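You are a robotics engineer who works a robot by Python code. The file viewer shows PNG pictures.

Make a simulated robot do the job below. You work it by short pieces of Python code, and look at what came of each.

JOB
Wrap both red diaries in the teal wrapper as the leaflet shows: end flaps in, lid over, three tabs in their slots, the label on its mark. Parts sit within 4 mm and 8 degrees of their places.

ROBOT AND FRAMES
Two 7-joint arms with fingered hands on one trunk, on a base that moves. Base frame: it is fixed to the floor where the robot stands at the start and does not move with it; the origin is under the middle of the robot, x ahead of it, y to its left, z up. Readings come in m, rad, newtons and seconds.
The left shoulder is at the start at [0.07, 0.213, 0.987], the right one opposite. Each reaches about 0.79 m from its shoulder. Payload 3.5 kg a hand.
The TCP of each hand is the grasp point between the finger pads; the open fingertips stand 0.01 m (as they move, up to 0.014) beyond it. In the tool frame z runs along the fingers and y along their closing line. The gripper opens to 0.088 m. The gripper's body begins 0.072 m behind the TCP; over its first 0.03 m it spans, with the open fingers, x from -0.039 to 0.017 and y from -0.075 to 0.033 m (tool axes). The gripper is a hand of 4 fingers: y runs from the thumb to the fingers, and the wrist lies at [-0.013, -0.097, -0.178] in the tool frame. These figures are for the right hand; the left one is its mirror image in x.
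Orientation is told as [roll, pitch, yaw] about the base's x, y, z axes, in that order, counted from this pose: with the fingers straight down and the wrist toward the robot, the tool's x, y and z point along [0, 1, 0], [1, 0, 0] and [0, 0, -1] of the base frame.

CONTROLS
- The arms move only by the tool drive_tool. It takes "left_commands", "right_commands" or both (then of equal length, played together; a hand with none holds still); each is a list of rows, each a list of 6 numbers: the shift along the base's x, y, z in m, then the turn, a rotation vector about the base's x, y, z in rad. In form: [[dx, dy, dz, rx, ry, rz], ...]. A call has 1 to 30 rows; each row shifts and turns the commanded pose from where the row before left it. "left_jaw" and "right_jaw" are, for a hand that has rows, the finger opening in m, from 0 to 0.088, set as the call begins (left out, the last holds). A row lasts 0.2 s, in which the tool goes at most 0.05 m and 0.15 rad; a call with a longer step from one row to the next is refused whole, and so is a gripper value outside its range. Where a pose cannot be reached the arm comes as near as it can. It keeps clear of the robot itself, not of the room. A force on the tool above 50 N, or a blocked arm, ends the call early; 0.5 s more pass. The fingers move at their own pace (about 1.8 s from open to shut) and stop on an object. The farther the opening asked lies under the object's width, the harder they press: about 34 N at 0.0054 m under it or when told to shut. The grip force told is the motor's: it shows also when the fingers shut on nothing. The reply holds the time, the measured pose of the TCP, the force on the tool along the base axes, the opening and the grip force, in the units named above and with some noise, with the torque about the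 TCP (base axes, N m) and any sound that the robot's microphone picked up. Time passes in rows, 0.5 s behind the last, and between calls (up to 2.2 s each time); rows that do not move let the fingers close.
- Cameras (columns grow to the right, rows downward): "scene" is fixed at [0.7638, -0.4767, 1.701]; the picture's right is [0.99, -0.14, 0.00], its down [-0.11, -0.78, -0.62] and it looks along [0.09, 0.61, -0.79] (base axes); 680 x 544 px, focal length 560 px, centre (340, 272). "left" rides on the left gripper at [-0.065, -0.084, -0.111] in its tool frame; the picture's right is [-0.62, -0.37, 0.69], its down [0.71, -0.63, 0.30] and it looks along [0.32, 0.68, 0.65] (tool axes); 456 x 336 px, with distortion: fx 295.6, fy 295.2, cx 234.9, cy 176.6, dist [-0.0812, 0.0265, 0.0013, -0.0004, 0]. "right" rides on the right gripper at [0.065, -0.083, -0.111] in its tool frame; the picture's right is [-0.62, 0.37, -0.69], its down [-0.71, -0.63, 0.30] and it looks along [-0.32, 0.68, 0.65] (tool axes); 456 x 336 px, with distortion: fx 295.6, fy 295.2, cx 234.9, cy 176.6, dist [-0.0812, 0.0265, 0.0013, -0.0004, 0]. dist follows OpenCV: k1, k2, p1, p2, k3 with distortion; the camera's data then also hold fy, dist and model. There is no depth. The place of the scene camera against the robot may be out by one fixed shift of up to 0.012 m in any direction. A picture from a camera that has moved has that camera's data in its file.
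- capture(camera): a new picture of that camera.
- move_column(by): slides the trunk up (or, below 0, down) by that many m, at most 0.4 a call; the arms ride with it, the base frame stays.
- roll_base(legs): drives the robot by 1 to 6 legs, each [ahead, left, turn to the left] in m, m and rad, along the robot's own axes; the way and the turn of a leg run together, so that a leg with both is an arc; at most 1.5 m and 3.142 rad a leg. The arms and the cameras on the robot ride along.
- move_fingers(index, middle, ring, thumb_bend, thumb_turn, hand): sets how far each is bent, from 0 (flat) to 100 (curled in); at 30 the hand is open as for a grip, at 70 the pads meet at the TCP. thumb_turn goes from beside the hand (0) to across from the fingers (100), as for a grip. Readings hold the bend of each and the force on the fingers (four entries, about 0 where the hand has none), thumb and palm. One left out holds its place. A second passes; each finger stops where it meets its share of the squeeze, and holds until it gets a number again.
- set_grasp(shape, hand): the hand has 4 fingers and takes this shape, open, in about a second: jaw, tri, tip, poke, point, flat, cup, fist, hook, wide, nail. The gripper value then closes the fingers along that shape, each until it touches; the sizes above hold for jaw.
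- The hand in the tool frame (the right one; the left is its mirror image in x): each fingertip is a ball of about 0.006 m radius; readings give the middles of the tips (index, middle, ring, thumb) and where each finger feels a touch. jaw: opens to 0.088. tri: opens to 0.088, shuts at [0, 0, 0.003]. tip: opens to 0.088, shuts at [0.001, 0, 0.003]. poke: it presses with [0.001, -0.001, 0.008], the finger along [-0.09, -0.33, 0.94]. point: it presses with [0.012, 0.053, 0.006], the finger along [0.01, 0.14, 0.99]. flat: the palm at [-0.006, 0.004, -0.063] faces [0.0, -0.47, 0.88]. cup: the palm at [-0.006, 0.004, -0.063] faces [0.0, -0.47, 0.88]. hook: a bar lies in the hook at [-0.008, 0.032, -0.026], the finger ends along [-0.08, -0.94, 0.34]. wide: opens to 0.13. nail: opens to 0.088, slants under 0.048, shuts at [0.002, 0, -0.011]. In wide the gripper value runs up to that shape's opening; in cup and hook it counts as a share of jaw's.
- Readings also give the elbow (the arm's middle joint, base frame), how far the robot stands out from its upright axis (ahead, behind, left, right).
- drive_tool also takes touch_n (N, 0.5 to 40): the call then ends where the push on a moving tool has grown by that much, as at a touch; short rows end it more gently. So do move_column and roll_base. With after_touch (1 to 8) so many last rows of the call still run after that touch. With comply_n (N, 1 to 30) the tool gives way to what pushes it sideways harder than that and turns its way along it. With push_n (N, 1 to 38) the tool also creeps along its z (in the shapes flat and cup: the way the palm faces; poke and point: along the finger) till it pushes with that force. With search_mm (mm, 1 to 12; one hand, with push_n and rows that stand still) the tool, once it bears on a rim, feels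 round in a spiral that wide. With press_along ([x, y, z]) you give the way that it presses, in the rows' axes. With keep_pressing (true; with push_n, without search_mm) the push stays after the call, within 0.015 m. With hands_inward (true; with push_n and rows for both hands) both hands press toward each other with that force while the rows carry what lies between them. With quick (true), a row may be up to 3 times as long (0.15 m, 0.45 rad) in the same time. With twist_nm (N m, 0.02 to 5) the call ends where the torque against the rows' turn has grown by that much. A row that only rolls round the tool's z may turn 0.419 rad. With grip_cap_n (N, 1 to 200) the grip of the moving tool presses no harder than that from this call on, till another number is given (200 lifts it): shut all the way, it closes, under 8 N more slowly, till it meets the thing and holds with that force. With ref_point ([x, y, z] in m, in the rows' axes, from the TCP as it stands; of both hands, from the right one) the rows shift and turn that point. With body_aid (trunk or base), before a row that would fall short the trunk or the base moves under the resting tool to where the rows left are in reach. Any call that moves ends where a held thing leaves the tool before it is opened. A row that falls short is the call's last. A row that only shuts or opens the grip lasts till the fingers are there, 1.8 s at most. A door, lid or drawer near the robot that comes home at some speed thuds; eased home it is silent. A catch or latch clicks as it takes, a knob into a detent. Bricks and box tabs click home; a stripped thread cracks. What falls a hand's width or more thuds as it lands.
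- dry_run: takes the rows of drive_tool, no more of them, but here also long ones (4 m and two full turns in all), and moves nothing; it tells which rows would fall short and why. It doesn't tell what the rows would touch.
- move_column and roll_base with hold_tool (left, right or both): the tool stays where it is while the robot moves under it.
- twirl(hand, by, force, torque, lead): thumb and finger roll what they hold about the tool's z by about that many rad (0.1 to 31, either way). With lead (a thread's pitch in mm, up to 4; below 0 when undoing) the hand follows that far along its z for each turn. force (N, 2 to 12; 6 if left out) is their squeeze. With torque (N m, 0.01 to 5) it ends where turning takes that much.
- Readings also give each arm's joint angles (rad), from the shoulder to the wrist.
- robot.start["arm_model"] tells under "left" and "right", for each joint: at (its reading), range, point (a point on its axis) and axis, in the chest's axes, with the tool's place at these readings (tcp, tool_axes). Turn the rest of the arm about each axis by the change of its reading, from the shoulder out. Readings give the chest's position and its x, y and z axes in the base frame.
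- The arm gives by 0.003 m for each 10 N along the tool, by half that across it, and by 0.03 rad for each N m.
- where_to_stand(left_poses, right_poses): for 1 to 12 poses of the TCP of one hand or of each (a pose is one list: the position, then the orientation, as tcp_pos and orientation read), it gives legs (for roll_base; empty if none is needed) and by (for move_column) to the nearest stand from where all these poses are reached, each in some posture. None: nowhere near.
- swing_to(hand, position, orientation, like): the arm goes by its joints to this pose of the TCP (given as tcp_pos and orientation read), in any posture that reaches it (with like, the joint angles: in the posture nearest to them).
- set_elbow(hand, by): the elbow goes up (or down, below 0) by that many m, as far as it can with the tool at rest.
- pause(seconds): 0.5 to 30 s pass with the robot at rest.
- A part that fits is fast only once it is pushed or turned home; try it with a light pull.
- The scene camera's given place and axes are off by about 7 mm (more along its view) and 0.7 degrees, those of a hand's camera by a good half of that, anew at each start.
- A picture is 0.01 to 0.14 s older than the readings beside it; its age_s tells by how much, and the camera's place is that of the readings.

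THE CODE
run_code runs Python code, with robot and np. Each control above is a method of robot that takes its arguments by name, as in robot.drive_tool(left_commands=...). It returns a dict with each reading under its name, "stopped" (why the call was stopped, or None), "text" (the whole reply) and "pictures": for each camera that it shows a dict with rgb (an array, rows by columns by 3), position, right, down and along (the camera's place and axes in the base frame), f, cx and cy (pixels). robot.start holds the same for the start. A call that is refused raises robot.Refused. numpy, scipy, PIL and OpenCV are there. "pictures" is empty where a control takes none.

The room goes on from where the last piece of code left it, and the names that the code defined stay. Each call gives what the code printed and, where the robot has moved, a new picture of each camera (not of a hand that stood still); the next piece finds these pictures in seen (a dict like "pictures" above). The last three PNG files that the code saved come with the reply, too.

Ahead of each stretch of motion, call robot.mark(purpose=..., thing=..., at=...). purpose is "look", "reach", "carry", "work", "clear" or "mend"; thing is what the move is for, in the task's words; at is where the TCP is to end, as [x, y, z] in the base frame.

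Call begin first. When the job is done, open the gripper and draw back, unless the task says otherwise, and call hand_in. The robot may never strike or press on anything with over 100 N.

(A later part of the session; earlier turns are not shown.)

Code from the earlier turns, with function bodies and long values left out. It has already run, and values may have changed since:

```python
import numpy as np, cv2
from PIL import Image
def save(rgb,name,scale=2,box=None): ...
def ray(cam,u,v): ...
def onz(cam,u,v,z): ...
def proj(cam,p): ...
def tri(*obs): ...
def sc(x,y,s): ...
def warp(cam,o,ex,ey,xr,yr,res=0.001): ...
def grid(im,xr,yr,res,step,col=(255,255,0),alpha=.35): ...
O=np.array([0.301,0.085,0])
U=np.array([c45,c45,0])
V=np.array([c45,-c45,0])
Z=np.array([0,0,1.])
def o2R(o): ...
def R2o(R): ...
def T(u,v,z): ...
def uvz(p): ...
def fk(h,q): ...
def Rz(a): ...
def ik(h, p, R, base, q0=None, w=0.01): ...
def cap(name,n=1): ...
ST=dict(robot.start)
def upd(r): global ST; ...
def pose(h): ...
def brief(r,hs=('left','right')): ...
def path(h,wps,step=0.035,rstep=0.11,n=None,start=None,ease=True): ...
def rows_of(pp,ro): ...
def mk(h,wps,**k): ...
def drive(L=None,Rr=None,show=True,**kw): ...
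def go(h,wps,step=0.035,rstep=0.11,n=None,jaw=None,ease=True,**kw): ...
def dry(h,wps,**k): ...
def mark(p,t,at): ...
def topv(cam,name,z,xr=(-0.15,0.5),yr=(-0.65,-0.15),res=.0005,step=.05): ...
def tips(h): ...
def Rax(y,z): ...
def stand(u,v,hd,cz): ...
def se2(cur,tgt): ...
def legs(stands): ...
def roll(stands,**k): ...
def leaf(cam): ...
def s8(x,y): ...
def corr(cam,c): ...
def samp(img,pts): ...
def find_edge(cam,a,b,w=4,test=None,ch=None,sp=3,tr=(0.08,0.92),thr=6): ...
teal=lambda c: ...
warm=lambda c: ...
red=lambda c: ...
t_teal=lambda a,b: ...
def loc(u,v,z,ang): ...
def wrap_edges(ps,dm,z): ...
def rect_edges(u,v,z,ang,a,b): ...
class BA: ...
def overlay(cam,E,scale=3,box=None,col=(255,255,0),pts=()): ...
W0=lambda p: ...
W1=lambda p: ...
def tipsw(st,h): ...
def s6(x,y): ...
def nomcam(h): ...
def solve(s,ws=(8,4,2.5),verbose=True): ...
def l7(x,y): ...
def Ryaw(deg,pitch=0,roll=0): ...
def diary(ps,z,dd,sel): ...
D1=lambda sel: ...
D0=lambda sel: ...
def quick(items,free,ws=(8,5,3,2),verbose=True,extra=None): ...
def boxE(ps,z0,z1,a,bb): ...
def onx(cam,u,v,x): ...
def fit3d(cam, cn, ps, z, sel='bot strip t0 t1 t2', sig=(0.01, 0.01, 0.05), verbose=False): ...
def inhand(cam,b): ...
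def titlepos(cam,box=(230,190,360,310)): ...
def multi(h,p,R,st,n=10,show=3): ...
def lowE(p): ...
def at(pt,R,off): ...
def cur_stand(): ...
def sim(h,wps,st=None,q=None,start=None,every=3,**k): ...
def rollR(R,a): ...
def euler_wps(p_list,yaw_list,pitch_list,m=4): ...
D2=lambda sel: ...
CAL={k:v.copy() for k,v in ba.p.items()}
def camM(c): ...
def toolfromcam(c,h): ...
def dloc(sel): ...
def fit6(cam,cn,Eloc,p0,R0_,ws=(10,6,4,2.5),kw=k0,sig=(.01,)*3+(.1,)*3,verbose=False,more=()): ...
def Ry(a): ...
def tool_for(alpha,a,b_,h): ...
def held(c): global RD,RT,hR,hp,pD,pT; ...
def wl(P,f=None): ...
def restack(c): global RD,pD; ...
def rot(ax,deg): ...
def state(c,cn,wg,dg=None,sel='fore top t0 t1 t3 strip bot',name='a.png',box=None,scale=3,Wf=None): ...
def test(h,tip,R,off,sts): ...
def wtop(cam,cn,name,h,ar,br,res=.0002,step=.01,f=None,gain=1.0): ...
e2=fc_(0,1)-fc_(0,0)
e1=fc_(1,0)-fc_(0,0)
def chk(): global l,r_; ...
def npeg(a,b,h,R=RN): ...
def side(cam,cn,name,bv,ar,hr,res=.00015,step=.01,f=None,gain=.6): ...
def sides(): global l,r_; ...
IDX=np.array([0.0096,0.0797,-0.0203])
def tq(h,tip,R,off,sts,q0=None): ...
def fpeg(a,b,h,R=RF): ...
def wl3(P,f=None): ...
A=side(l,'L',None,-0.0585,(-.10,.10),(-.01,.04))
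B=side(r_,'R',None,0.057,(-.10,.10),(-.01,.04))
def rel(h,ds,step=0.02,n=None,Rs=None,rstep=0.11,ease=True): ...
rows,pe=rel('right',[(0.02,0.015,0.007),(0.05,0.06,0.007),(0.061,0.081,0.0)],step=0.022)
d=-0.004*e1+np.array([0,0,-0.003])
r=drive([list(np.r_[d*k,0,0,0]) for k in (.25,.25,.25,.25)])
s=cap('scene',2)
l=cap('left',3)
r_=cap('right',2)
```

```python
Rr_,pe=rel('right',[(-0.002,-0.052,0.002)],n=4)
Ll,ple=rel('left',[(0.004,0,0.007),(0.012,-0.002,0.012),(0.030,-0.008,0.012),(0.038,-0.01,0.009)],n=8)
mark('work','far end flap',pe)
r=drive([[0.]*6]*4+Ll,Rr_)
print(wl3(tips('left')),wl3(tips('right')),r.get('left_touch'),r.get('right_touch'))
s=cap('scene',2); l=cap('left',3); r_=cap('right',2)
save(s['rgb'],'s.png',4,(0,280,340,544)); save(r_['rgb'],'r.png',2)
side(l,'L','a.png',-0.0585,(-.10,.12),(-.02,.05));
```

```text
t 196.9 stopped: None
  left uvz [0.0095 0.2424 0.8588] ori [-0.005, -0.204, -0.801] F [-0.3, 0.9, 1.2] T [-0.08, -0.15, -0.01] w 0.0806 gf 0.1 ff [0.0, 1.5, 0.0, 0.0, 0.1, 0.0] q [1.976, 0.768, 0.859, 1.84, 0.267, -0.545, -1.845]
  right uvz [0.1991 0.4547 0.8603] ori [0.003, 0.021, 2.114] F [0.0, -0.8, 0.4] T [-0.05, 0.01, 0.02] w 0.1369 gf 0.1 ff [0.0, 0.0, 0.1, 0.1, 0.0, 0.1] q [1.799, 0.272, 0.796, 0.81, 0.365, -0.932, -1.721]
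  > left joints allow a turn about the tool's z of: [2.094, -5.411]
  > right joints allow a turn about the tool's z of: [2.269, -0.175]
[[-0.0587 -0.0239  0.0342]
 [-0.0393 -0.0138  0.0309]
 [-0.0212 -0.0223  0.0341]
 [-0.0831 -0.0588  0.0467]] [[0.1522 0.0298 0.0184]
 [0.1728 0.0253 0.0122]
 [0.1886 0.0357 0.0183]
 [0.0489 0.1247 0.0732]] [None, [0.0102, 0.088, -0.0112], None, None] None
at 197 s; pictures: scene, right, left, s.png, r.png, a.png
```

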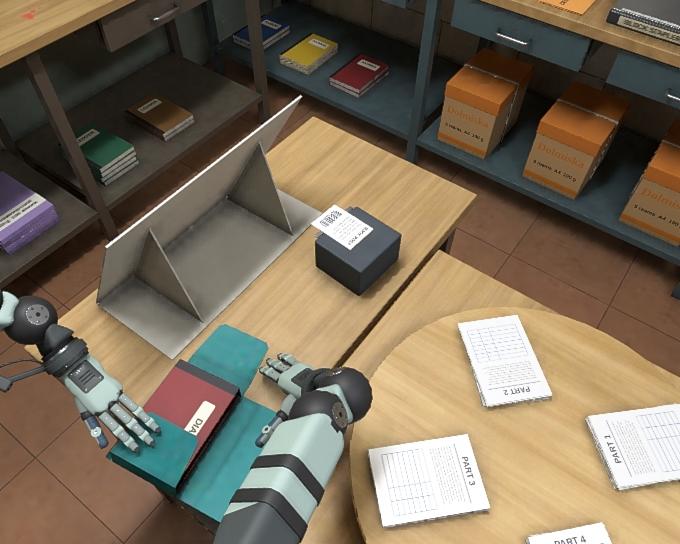

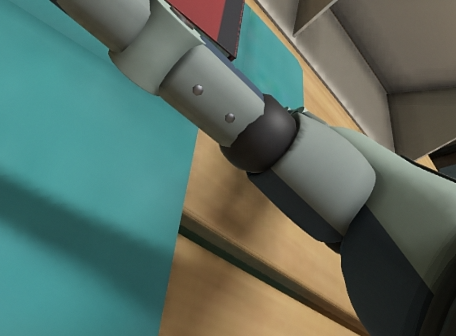

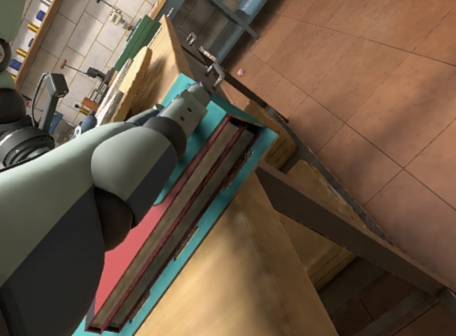

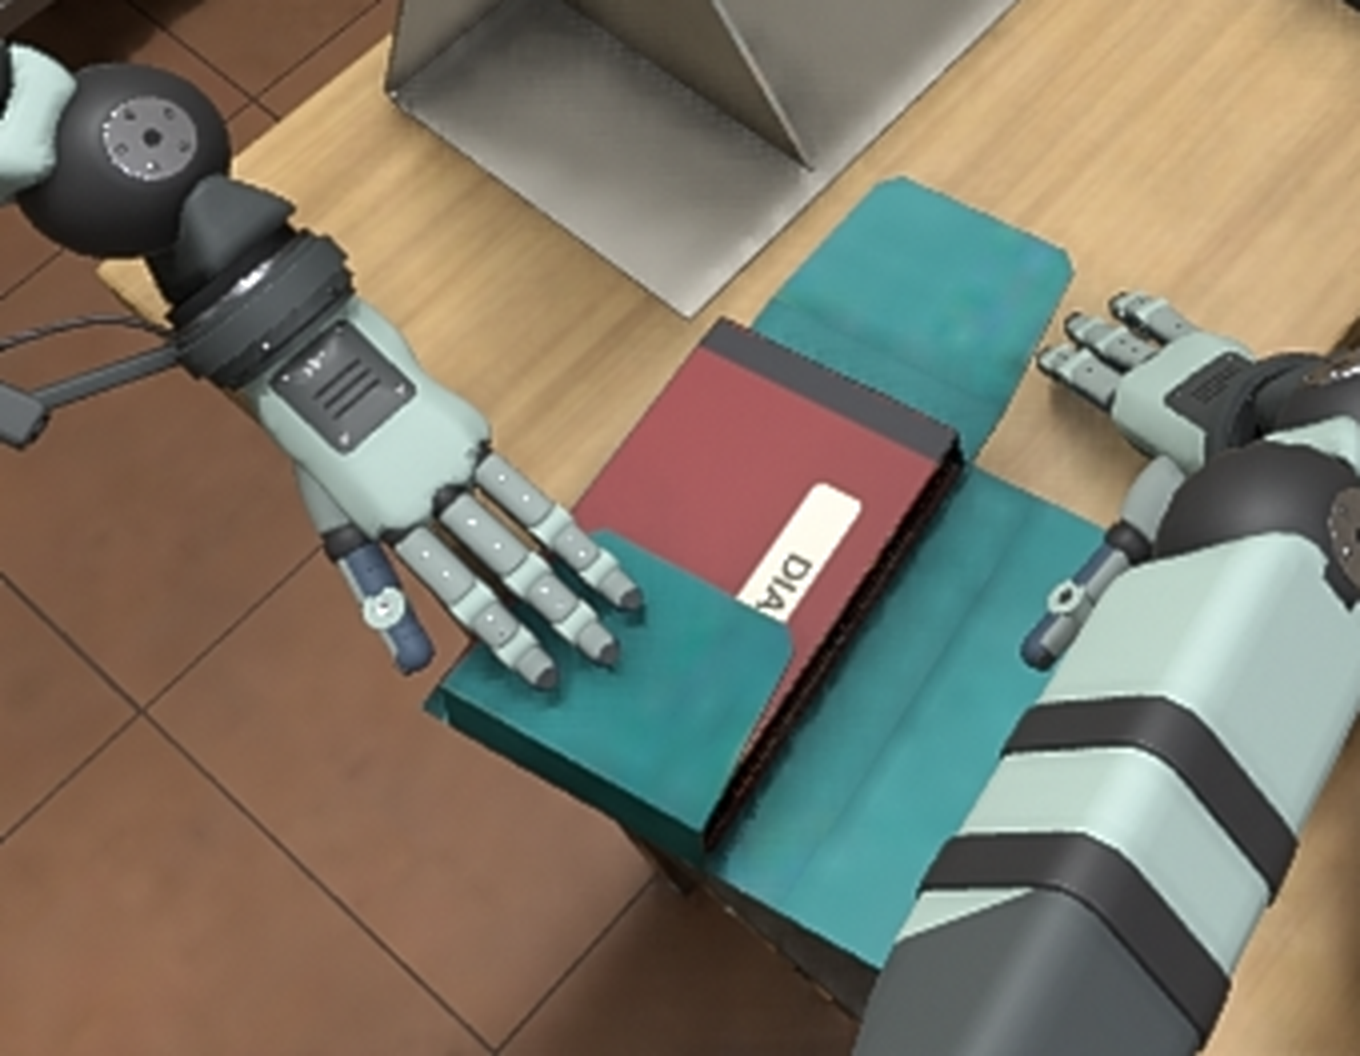

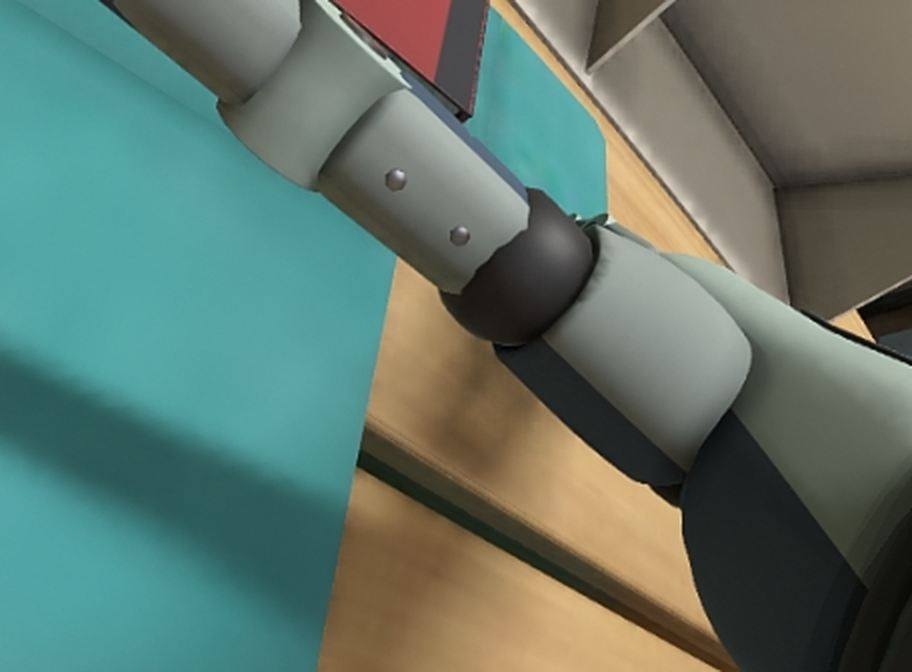

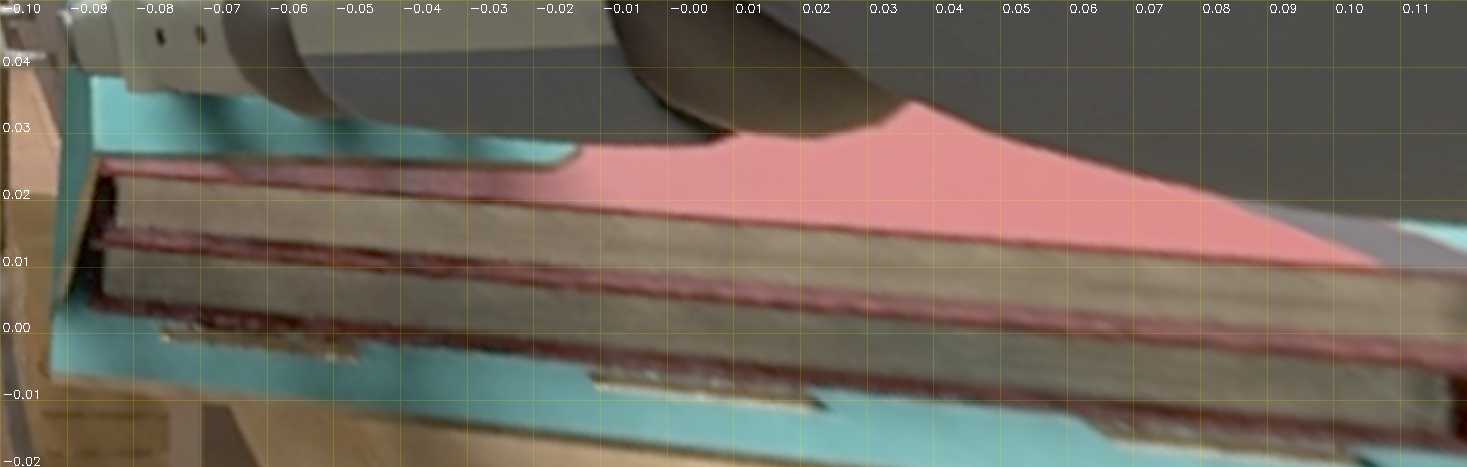

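```python
def Wpart(p):
    f=loc(p['w1'][0],p['w1'][1],p['zw'][0],p['w1'][2])
    return [(f(0.1914,-.04),f(0.1914,.04)),(f(0.12,-.0583),f(0.183,-.051)),(f(0.092,.0588),f(0.115,.0588)),(f(0.12,.0583),f(0.183,.051)),(f(0.0885,.062),f(0.0885,.125)),(f(-0.0885,.062),f(-0.0885,.15))]
b=state(s,'S',[0.066,0.325,0.17],np.array([0.001,-0.001,0.]),sel='top bot t1 t3 t2 strip spine',box=(40,300,360,544),scale=4,name='b.png',Wf=Wpart)
topv(corr(s,CAL['S']),'a.png',0.8615,xr=(-0.1,0.4),yr=(-0.65,-0.15),res=.0005,step=.05);
```

```text
[(62, 0.12), (106, 0.23)]
w1 [0.0649 0.3304 0.1796] +- [0.0006 0.0015 0.0071]
d [ 0.0062 -0.003  -0.0044] +- [0.0007 0.0011 0.0093]
h [0.0236] +- [0.0005]
zw [0.8617] +- [0.0015]
at 197 s; pictures: b.png, a.png
```

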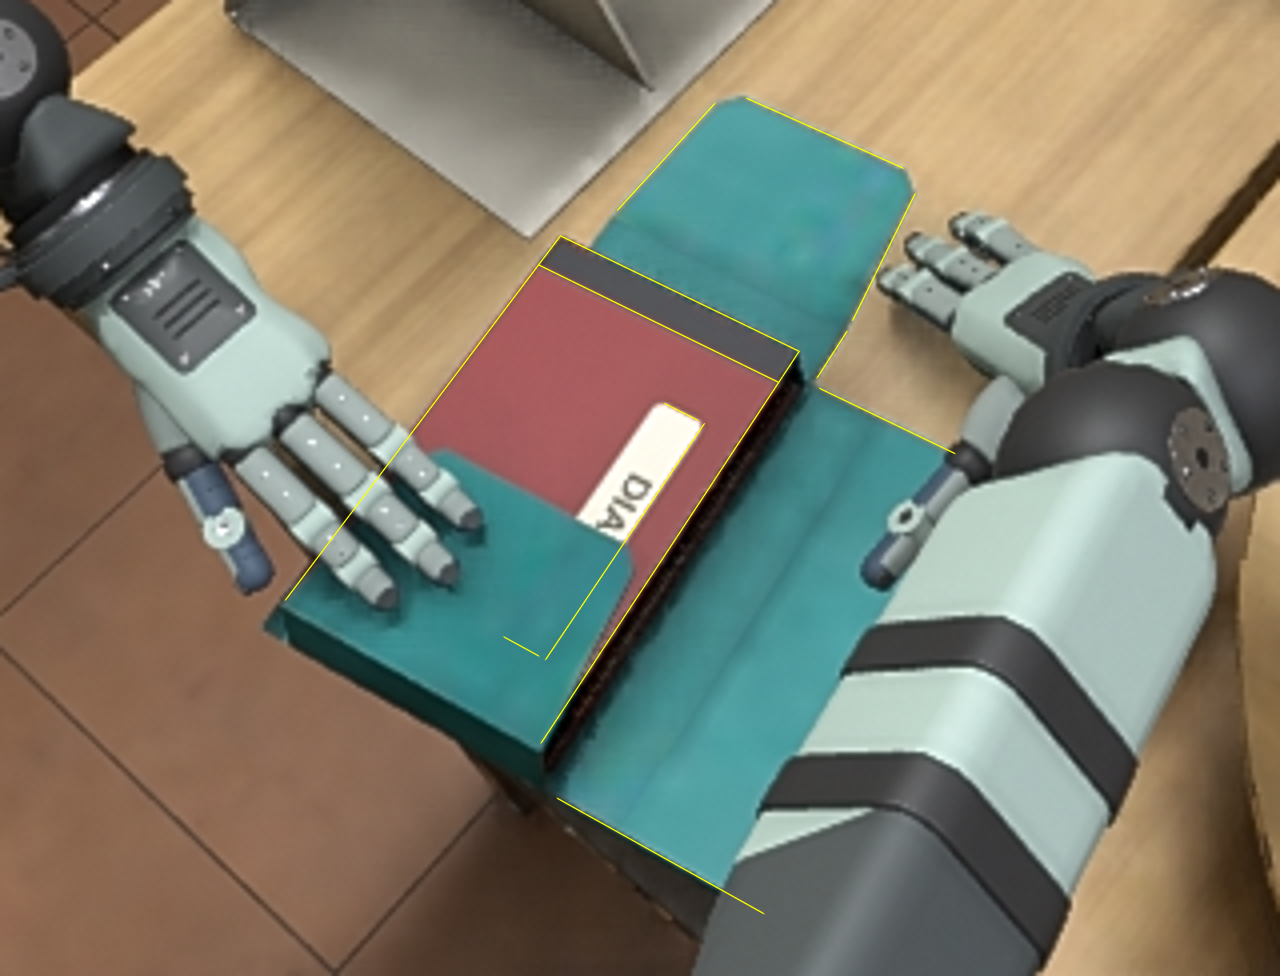

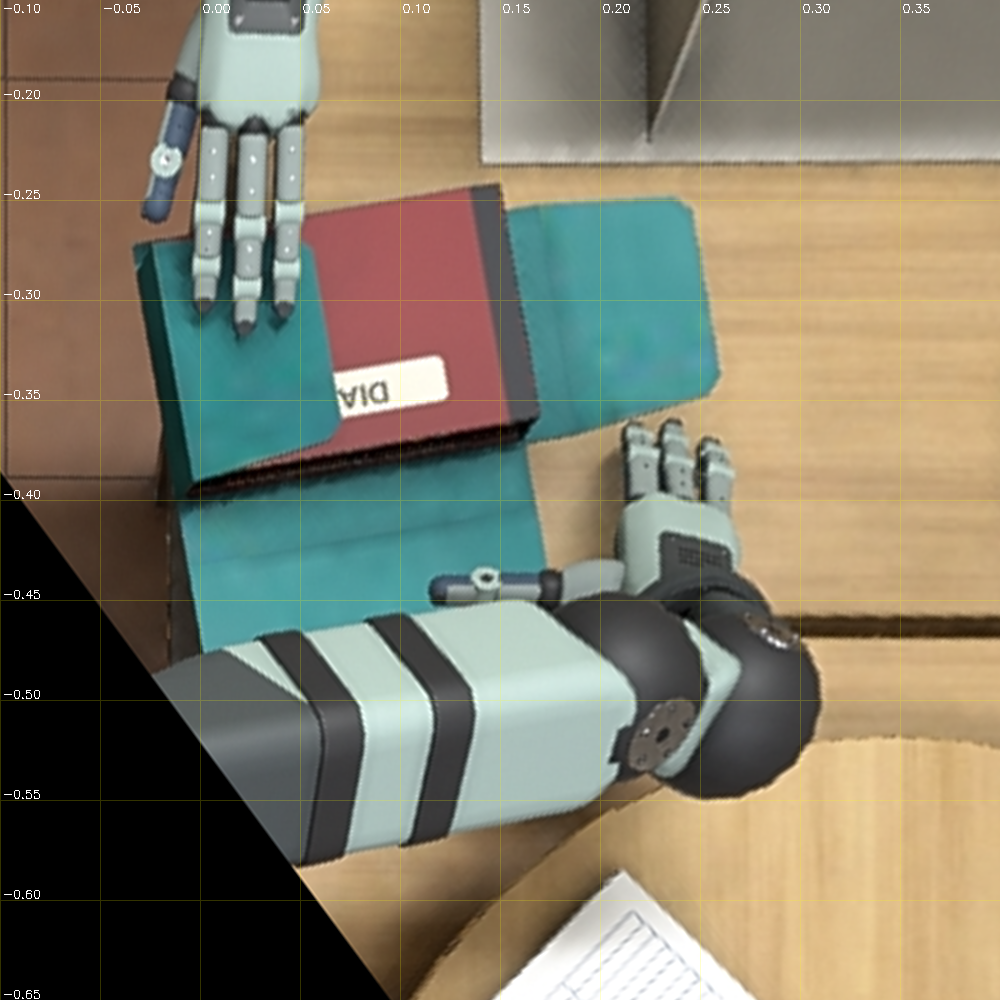

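```python
fn_=loc(0.0655,0.3295,0.8615,0.18)
side(l,'L','a.png',-0.0585,(-.10,.10),(-.02,.05),f=fn_)
wtop(r_,'R','b.png',0,(-.02,.22),(-.08,.2),.0003,step=.02,f=fn_,gain=.7)
print(wl3(tips('left'),fn_),wl3(tips('right'),fn_))
```

```text
[[-0.0633 -0.0248  0.0342]
 [-0.0463 -0.0111  0.0309]
 [-0.0268 -0.0158  0.0341]
 [-0.0803 -0.0638  0.0467]] [[0.1328 0.0698 0.0184]
 [0.1539 0.0694 0.0122]
 [0.1673 0.0828 0.0183]
 [0.0126 0.1422 0.0732]]
at 197 s; pictures: a.png, b.png
```

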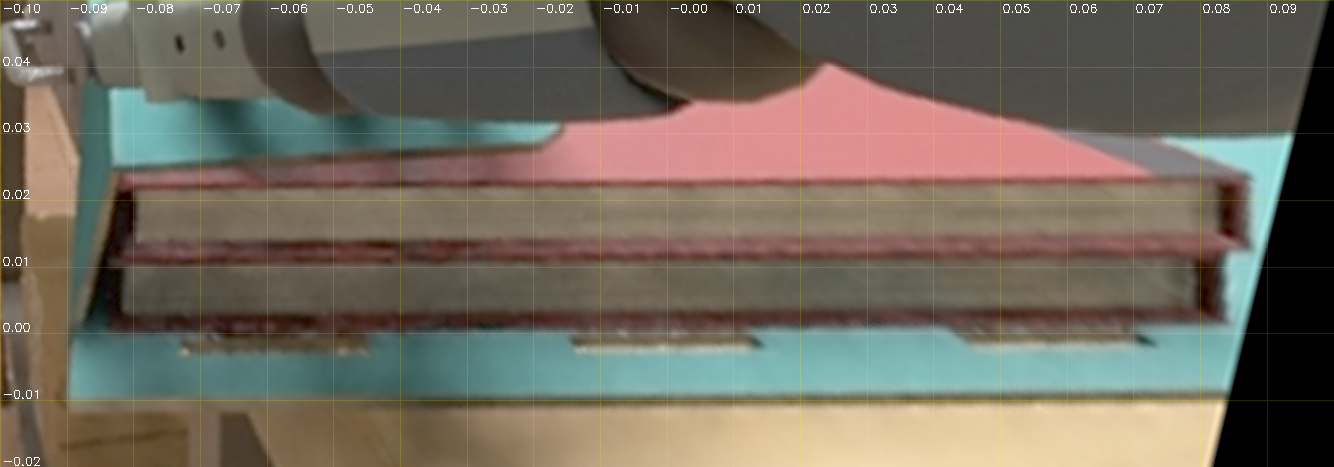

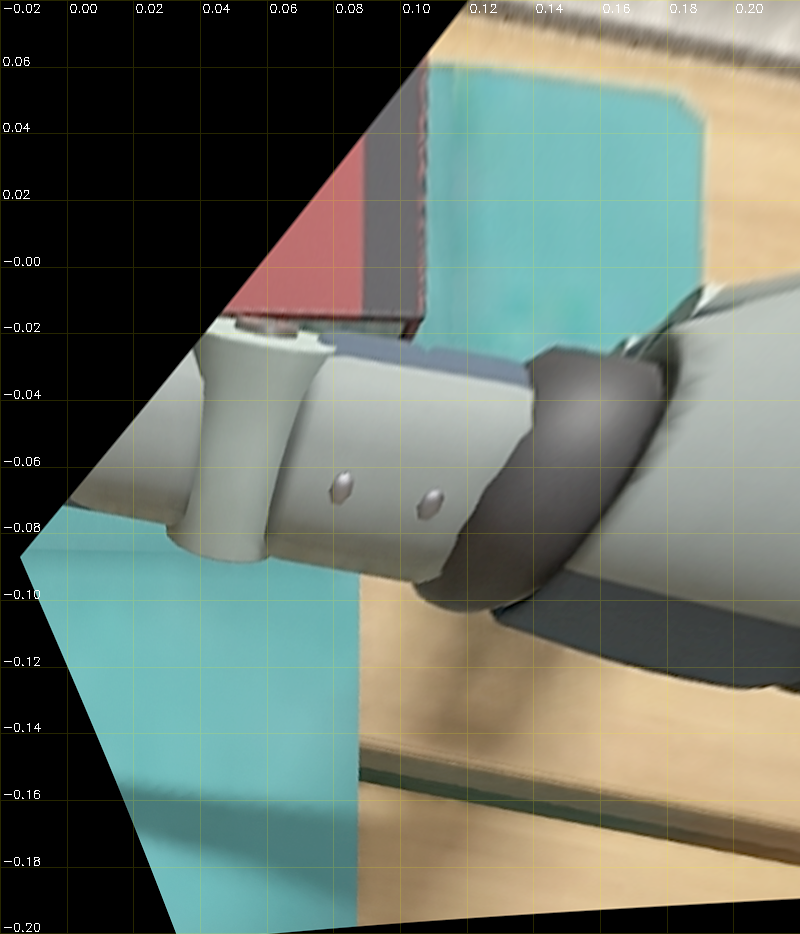

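```python
ft=loc(0.056,0.339,0.8615,-0.03)
tp=tips('right')[1];d=fn_(0.155,0.02,0.0075)-tp
dl=[d@e1,d@e2,d[2]]
rows,pe=rel('right',[(dl[0]*.8,dl[1]*.8,0.001),tuple(dl)],n=4)
mark('mend','teal wrapper',pe)
r=drive(None,rows,show=False)
dR=ft(0.155,0.02)-fn_(0.155,0.02);dL=ft(-0.0463,-0.0111)-fn_(-0.0463,-0.0111)-0.004*U
print(uvz(O+dR),uvz(O+dL))
ks=[0,0,0,0,.08,.16,.2,.2,.17,.12,.07]
mark('mend','teal wrapper',pe+dR)
r=drive([list(np.r_[dL*k,0,0,0]) for k in ks],[list(np.r_[dR*k,0,0,0]) for k in ks],push_n=7,press_along=[0,0,-1])
print(wl3(tips('left'),ft),wl3(tips('right'),ft))
s=cap('scene',3); l=cap('left',3); r_=cap('right',2)
b=state(s,'S',[0.056,0.339,-0.02],np.array([0.003,-0.001,0.]),sel='top bot t1 t3 t2 strip spine',box=(40,300,360,544),scale=4,name='b.png',Wf=Wpart)
side(l,'L','a.png',-0.0585,(-.10,.10),(-.02,.05),f=ft);
```

```text
[-0.0112  0.0422  0.    ] [-0.0119 -0.0004  0.    ]
t 200.9 stopped: None
  left uvz [-0.0008  0.2431  0.8533] ori [0.003, -0.221, -0.796] F [3.6, 1.4, 7.8] T [-0.44, -0.35, 0.2] w 0.0 gf 0.1 ff [1.7, 4.7, 1.1, 0.0, 0.1, 0.0] q [1.967, 0.792, 0.848, 1.883, 0.246, -0.51, -1.852]
  right uvz [0.179  0.446  0.8459] ori [-0.002, 0.004, 2.119] F [-2.2, 2.3, 5.6] T [0.44, 0.16, 0.09] w 0.1374 gf 2.3 ff [0.6, 3.7, 1.3, 0.0, 0.0, 0.0] q [1.822, 0.342, 0.812, 1.0, 0.328, -0.803, -1.7]
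  > left joints allow a turn about the tool's z of: [2.094, -5.236]
  > right joints allow a turn about the tool's z of: [2.269, -0.349]
[[-0.0679 -0.0204  0.0299]
 [-0.0479 -0.0098  0.0291]
 [-0.0302 -0.0194  0.0304]
 [-0.0931 -0.0551  0.0416]] [[0.1336 0.0218 0.006 ]
 [0.1537 0.0139 0.0066]
 [0.1694 0.0275 0.0051]
 [0.0302 0.1219 0.0585]]
[(57, 0.09), (106, 0.25)]
w1 [0.0576 0.3371 0.0749] +- [0.0007 0.0015 0.0065]
d [ 0.0058 -0.0034 -0.0053] +- [0.0006 0.0011 0.0089]
h [0.0236] +- [0.0005]
zw [0.8617] +- [0.0015]
at 201 s; pictures: scene, right, left, b.png, a.png
```

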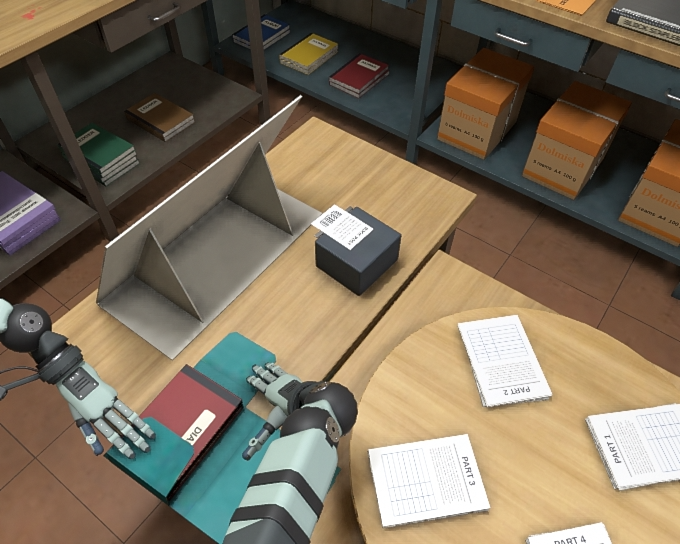

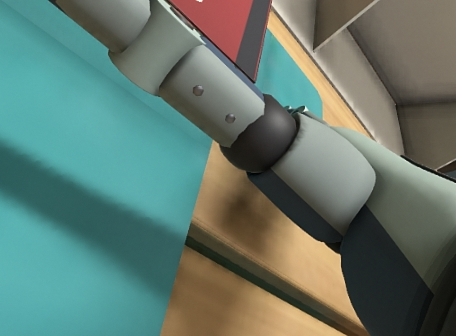

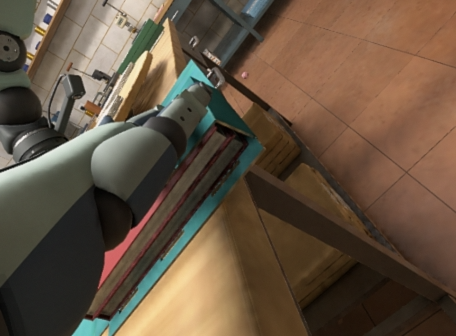

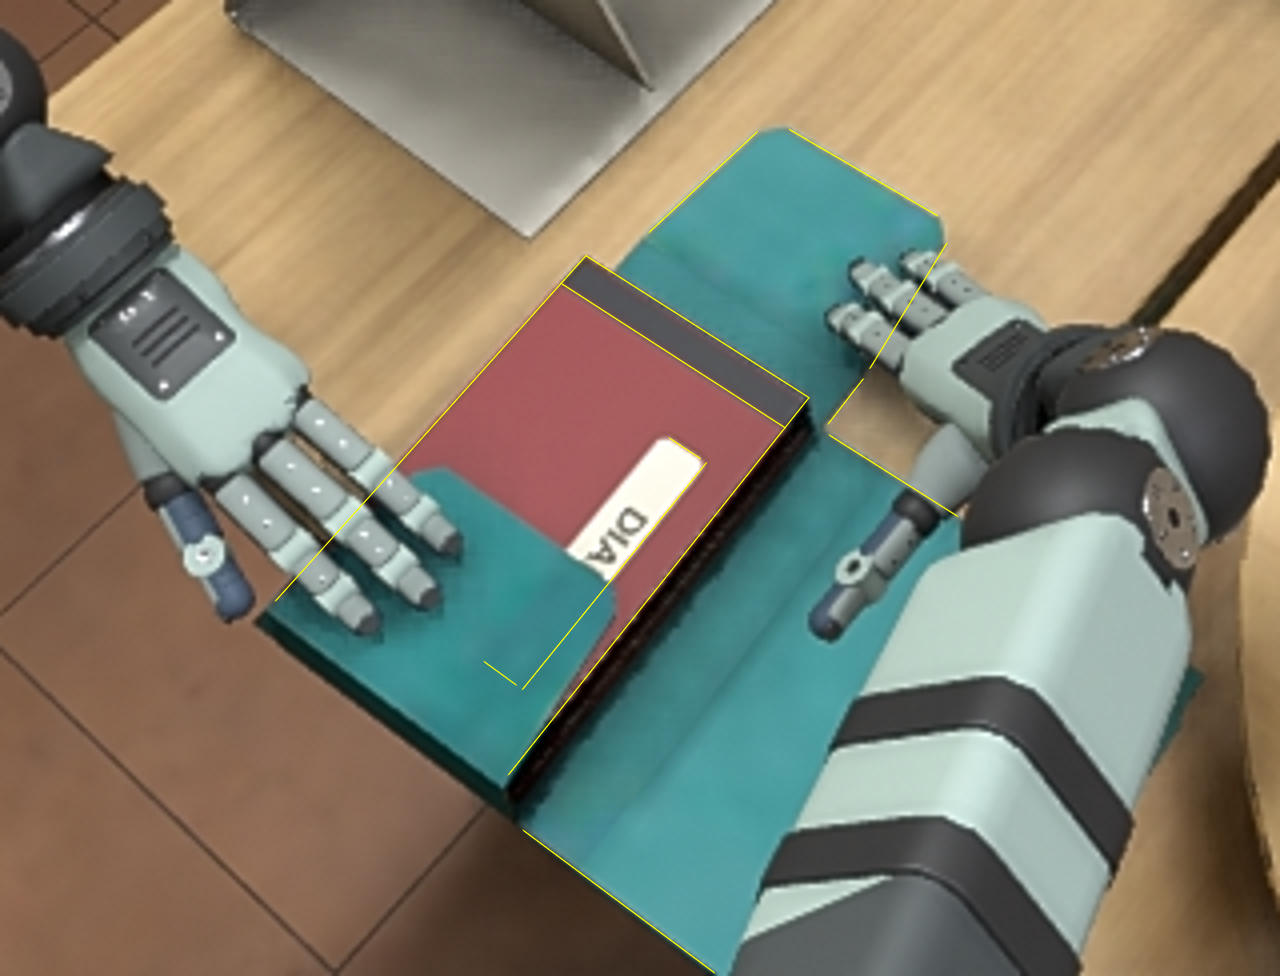

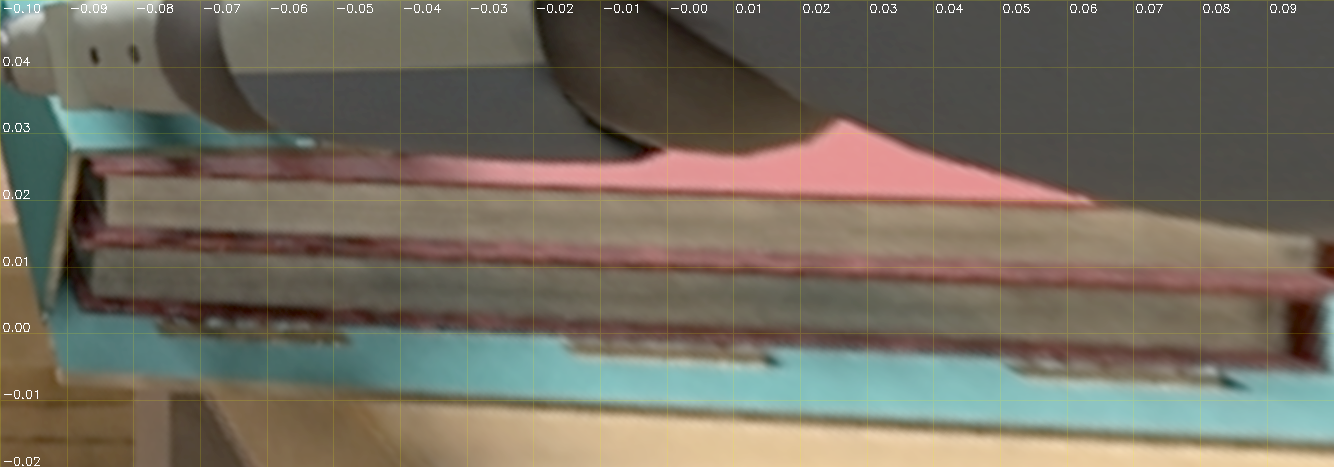

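```python
kL=[0,0,.1,.2,.25,.25,.15,.05]
Ll=[list(np.r_[(-0.023*U+0.008*V)*k+Z*z,0,0,0]) for k,z in zip(kL,[.003,.0025,0,0,0,0,0,0])]
Rr_=[list(np.r_[(0.019*V-0.001*U)*k+Z*z,0,0,0]) for k,z in zip([0,0,.15,.25,.25,.2,.1,.05],[-.002,-.0015,0,0,0,0,0,0])]
mark('mend','teal wrapper',pose('right')[0]+0.019*V)
r=drive(Ll,Rr_)
s=cap('scene',3); l=cap('left',3)
b=state(s,'S',[0.056,0.339,0.0],np.array([0.005,-0.003,0.]),sel='top bot t1 t3 t2 strip spine',box=(40,300,360,544),scale=4,name='b.png',Wf=Wpart)
w=b.p['w1'];fw=loc(w[0],w[1],0.8615,w[2])
print(wl3(tips('left'),fw),wl3(tips('right'),fw))
side(l,'L','a.png',-0.0585,(-.10,.10),(-.02,.05),f=fw);
```

```text
t 202.8 stopped: None
  left uvz [-0.0249  0.2493  0.858 ] ori [0.001, -0.214, -0.794] F [1.6, 1.7, 3.9] T [-0.28, -0.3, 0.18] w 0.0 gf 0.1 ff [0.0, 4.0, 0.0, 0.1, 0.1, 0.0] q [2.0, 0.819, 0.84, 1.988, 0.258, -0.44, -1.827]
  right uvz [0.1791 0.4642 0.8434] ori [-0.003, -0.006, 2.128] F [-4.0, 1.5, 8.1] T [0.67, 0.24, 0.25] w 0.1375 gf 4.3 ff [1.3, 4.8, 2.2, 0.0, 0.0, 0.0] q [1.82, 0.377, 0.794, 1.0, 0.305, -0.827, -1.723]
  > left joints allow a turn about the tool's z of: [1.92, -5.236]
  > right joints allow a turn about the tool's z of: [2.443, -0.349]
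[(57, 0.11), (114, 0.27)]
w1 [0.0572 0.3433 0.0068] +- [0.0007 0.0015 0.0068]
d [ 0.0057 -0.0037 -0.0089] +- [0.0006 0.0011 0.0089]
h [0.0236] +- [0.0005]
zw [0.8619] +- [0.0015]
[[-0.0922 -0.0209  0.0341]
 [-0.0735 -0.0118  0.0305]
 [-0.055  -0.0191  0.0331]
 [-0.1161 -0.0563  0.0461]] [[0.1296 0.0396 0.0044]
 [0.1498 0.0339 0.0038]
 [0.1648 0.0477 0.0041]
 [0.0243 0.1383 0.0555]]
at 203 s; pictures: scene, right, left, b.png, a.png
```

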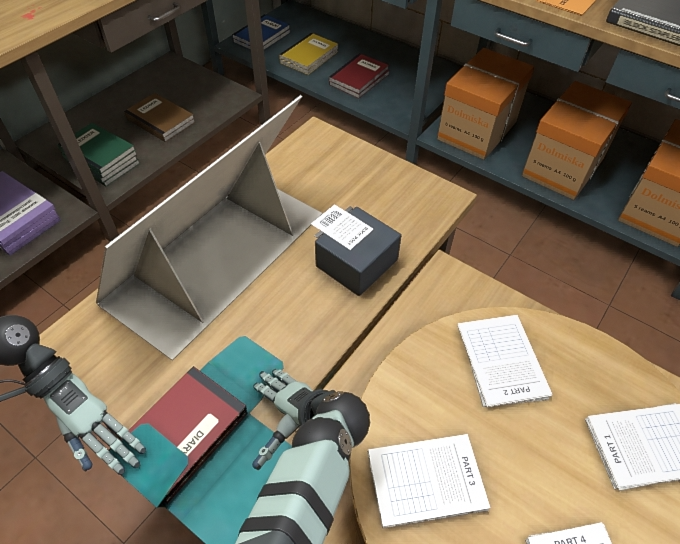

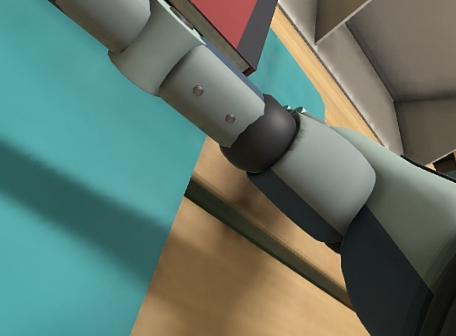

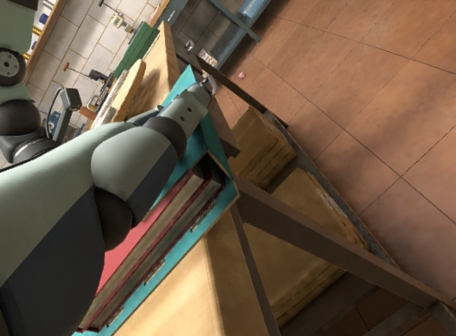

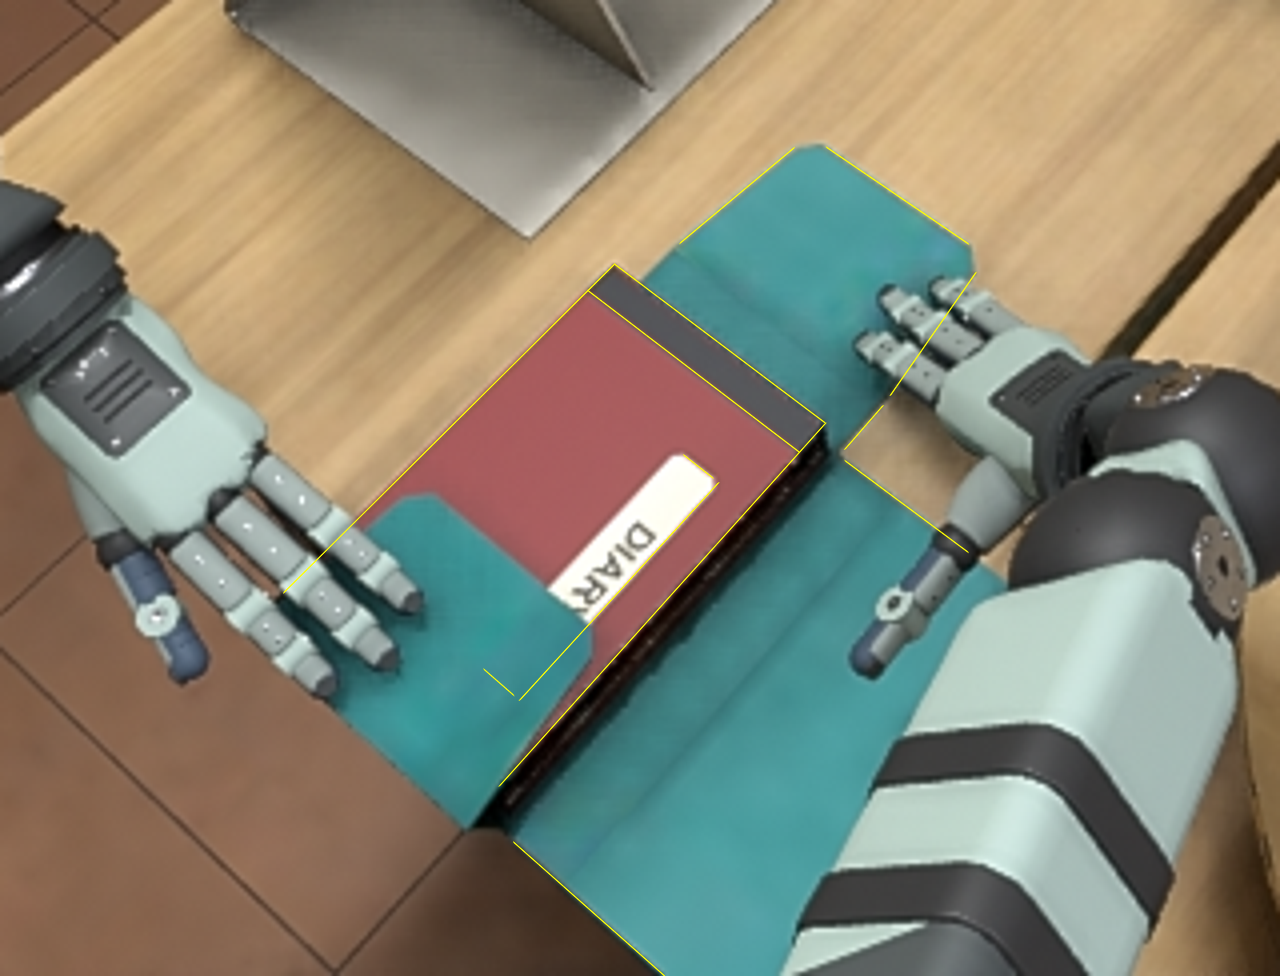

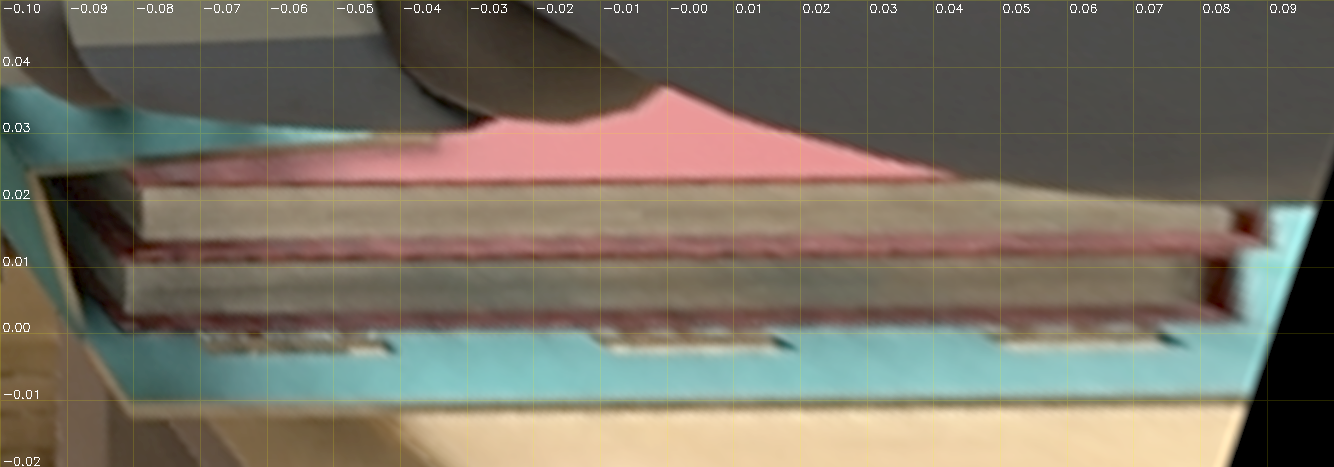

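```python
fw=loc(0.058,0.3425,0.8615,0.005);e1=fw(1,0)-fw(0,0);e2=fw(0,1)-fw(0,0)
RF=Ryaw(125,-0.16)
pc,Rc=pose('right');pc=pc+[0,0,-.003];Rc=o2R([0.004,0.021,2.115])
w5=[(pc+0.004*V+[0,0,.014],Rc),(at(fw(0.152,0.07,0.02),Ryaw(124,-.11),IDX),Ryaw(124,-.11)),(at(fw(0.155,0.082,0.0145),RF,IDX),RF)]
rows=mk('right',w5,start=(pc,Rc),n=6)
print(robot.dry_run(right_commands=rows)['text'])
mark('reach','far end flap',w5[-1][0])
r=drive(None,rows)
print(wl3(tips('right'),fw),r['left_contact_force'])
d=-0.003*e1+np.array([0,0,-0.0055])
mark('work','far end flap',pose('left')[0]+d)
r=drive([list(np.r_[d*k,0,0,0]) for k in (.3,.3,.2,.2)])
print(wl3(tips('left'),fw),ST['right_finger forces'])
s=cap('scene',2); l=cap('left',3); r_=cap('right',2)
save(s['rgb'],'s.png',4,(0,280,340,544)); save(r_['rgb'],'r.png',2)
side(l,'L','a.png',-0.0585,(-.11,.10),(-.02,.05),f=fw);
```

```text
every row is in reach
right fingertips at the last pose, as now bent (base frame): [[0.75, -0.066, 0.876], [0.76, -0.046, 0.877], [0.78, -0.044, 0.875], [0.758, -0.215, 0.908]]
t 204.5 stopped: None
  right uvz [0.2091 0.5025 0.8418] ori [0.003, -0.159, 2.182] F [0.5, 0.1, 0.6] T [-0.02, 0.01, 0.0] w 0.1377 gf 0.1 ff [0.0, 0.0, 0.0, 0.0, 0.0, 0.1] q [1.63, 0.351, 0.841, 0.574, 0.138, -1.157, -1.77]
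  > right joints allow a turn about the tool's z of: [2.443, 0.0]
[[0.1543 0.0843 0.012 ]
 [0.1744 0.08   0.0059]
 [0.1923 0.0889 0.0133]
 [0.0526 0.1934 0.0486]] [0.8, 0.8, 3.1]
t 205.8 stopped: None
  left uvz [-0.0267  0.2505  0.8545] ori [0.001, -0.221, -0.795] F [-0.4, 3.2, 6.7] T [-0.46, -0.44, 0.2] w 0.0 gf 0.1 ff [0.4, 5.6, 0.8, 0.0, 0.0, 0.0] q [1.991, 0.826, 0.834, 1.998, 0.246, -0.429, -1.838]
  > left joints allow a turn about the tool's z of: [1.92, -5.236]
[[-0.0949 -0.019   0.0311]
 [-0.0752 -0.0086  0.0308]
 [-0.0571 -0.0155  0.0313]
 [-0.1188 -0.0545  0.0429]] [0.0, 0.0, 0.0, 0.0, 0.0, 0.0]
at 206 s; pictures: scene, right, left, s.png, r.png, a.png
```

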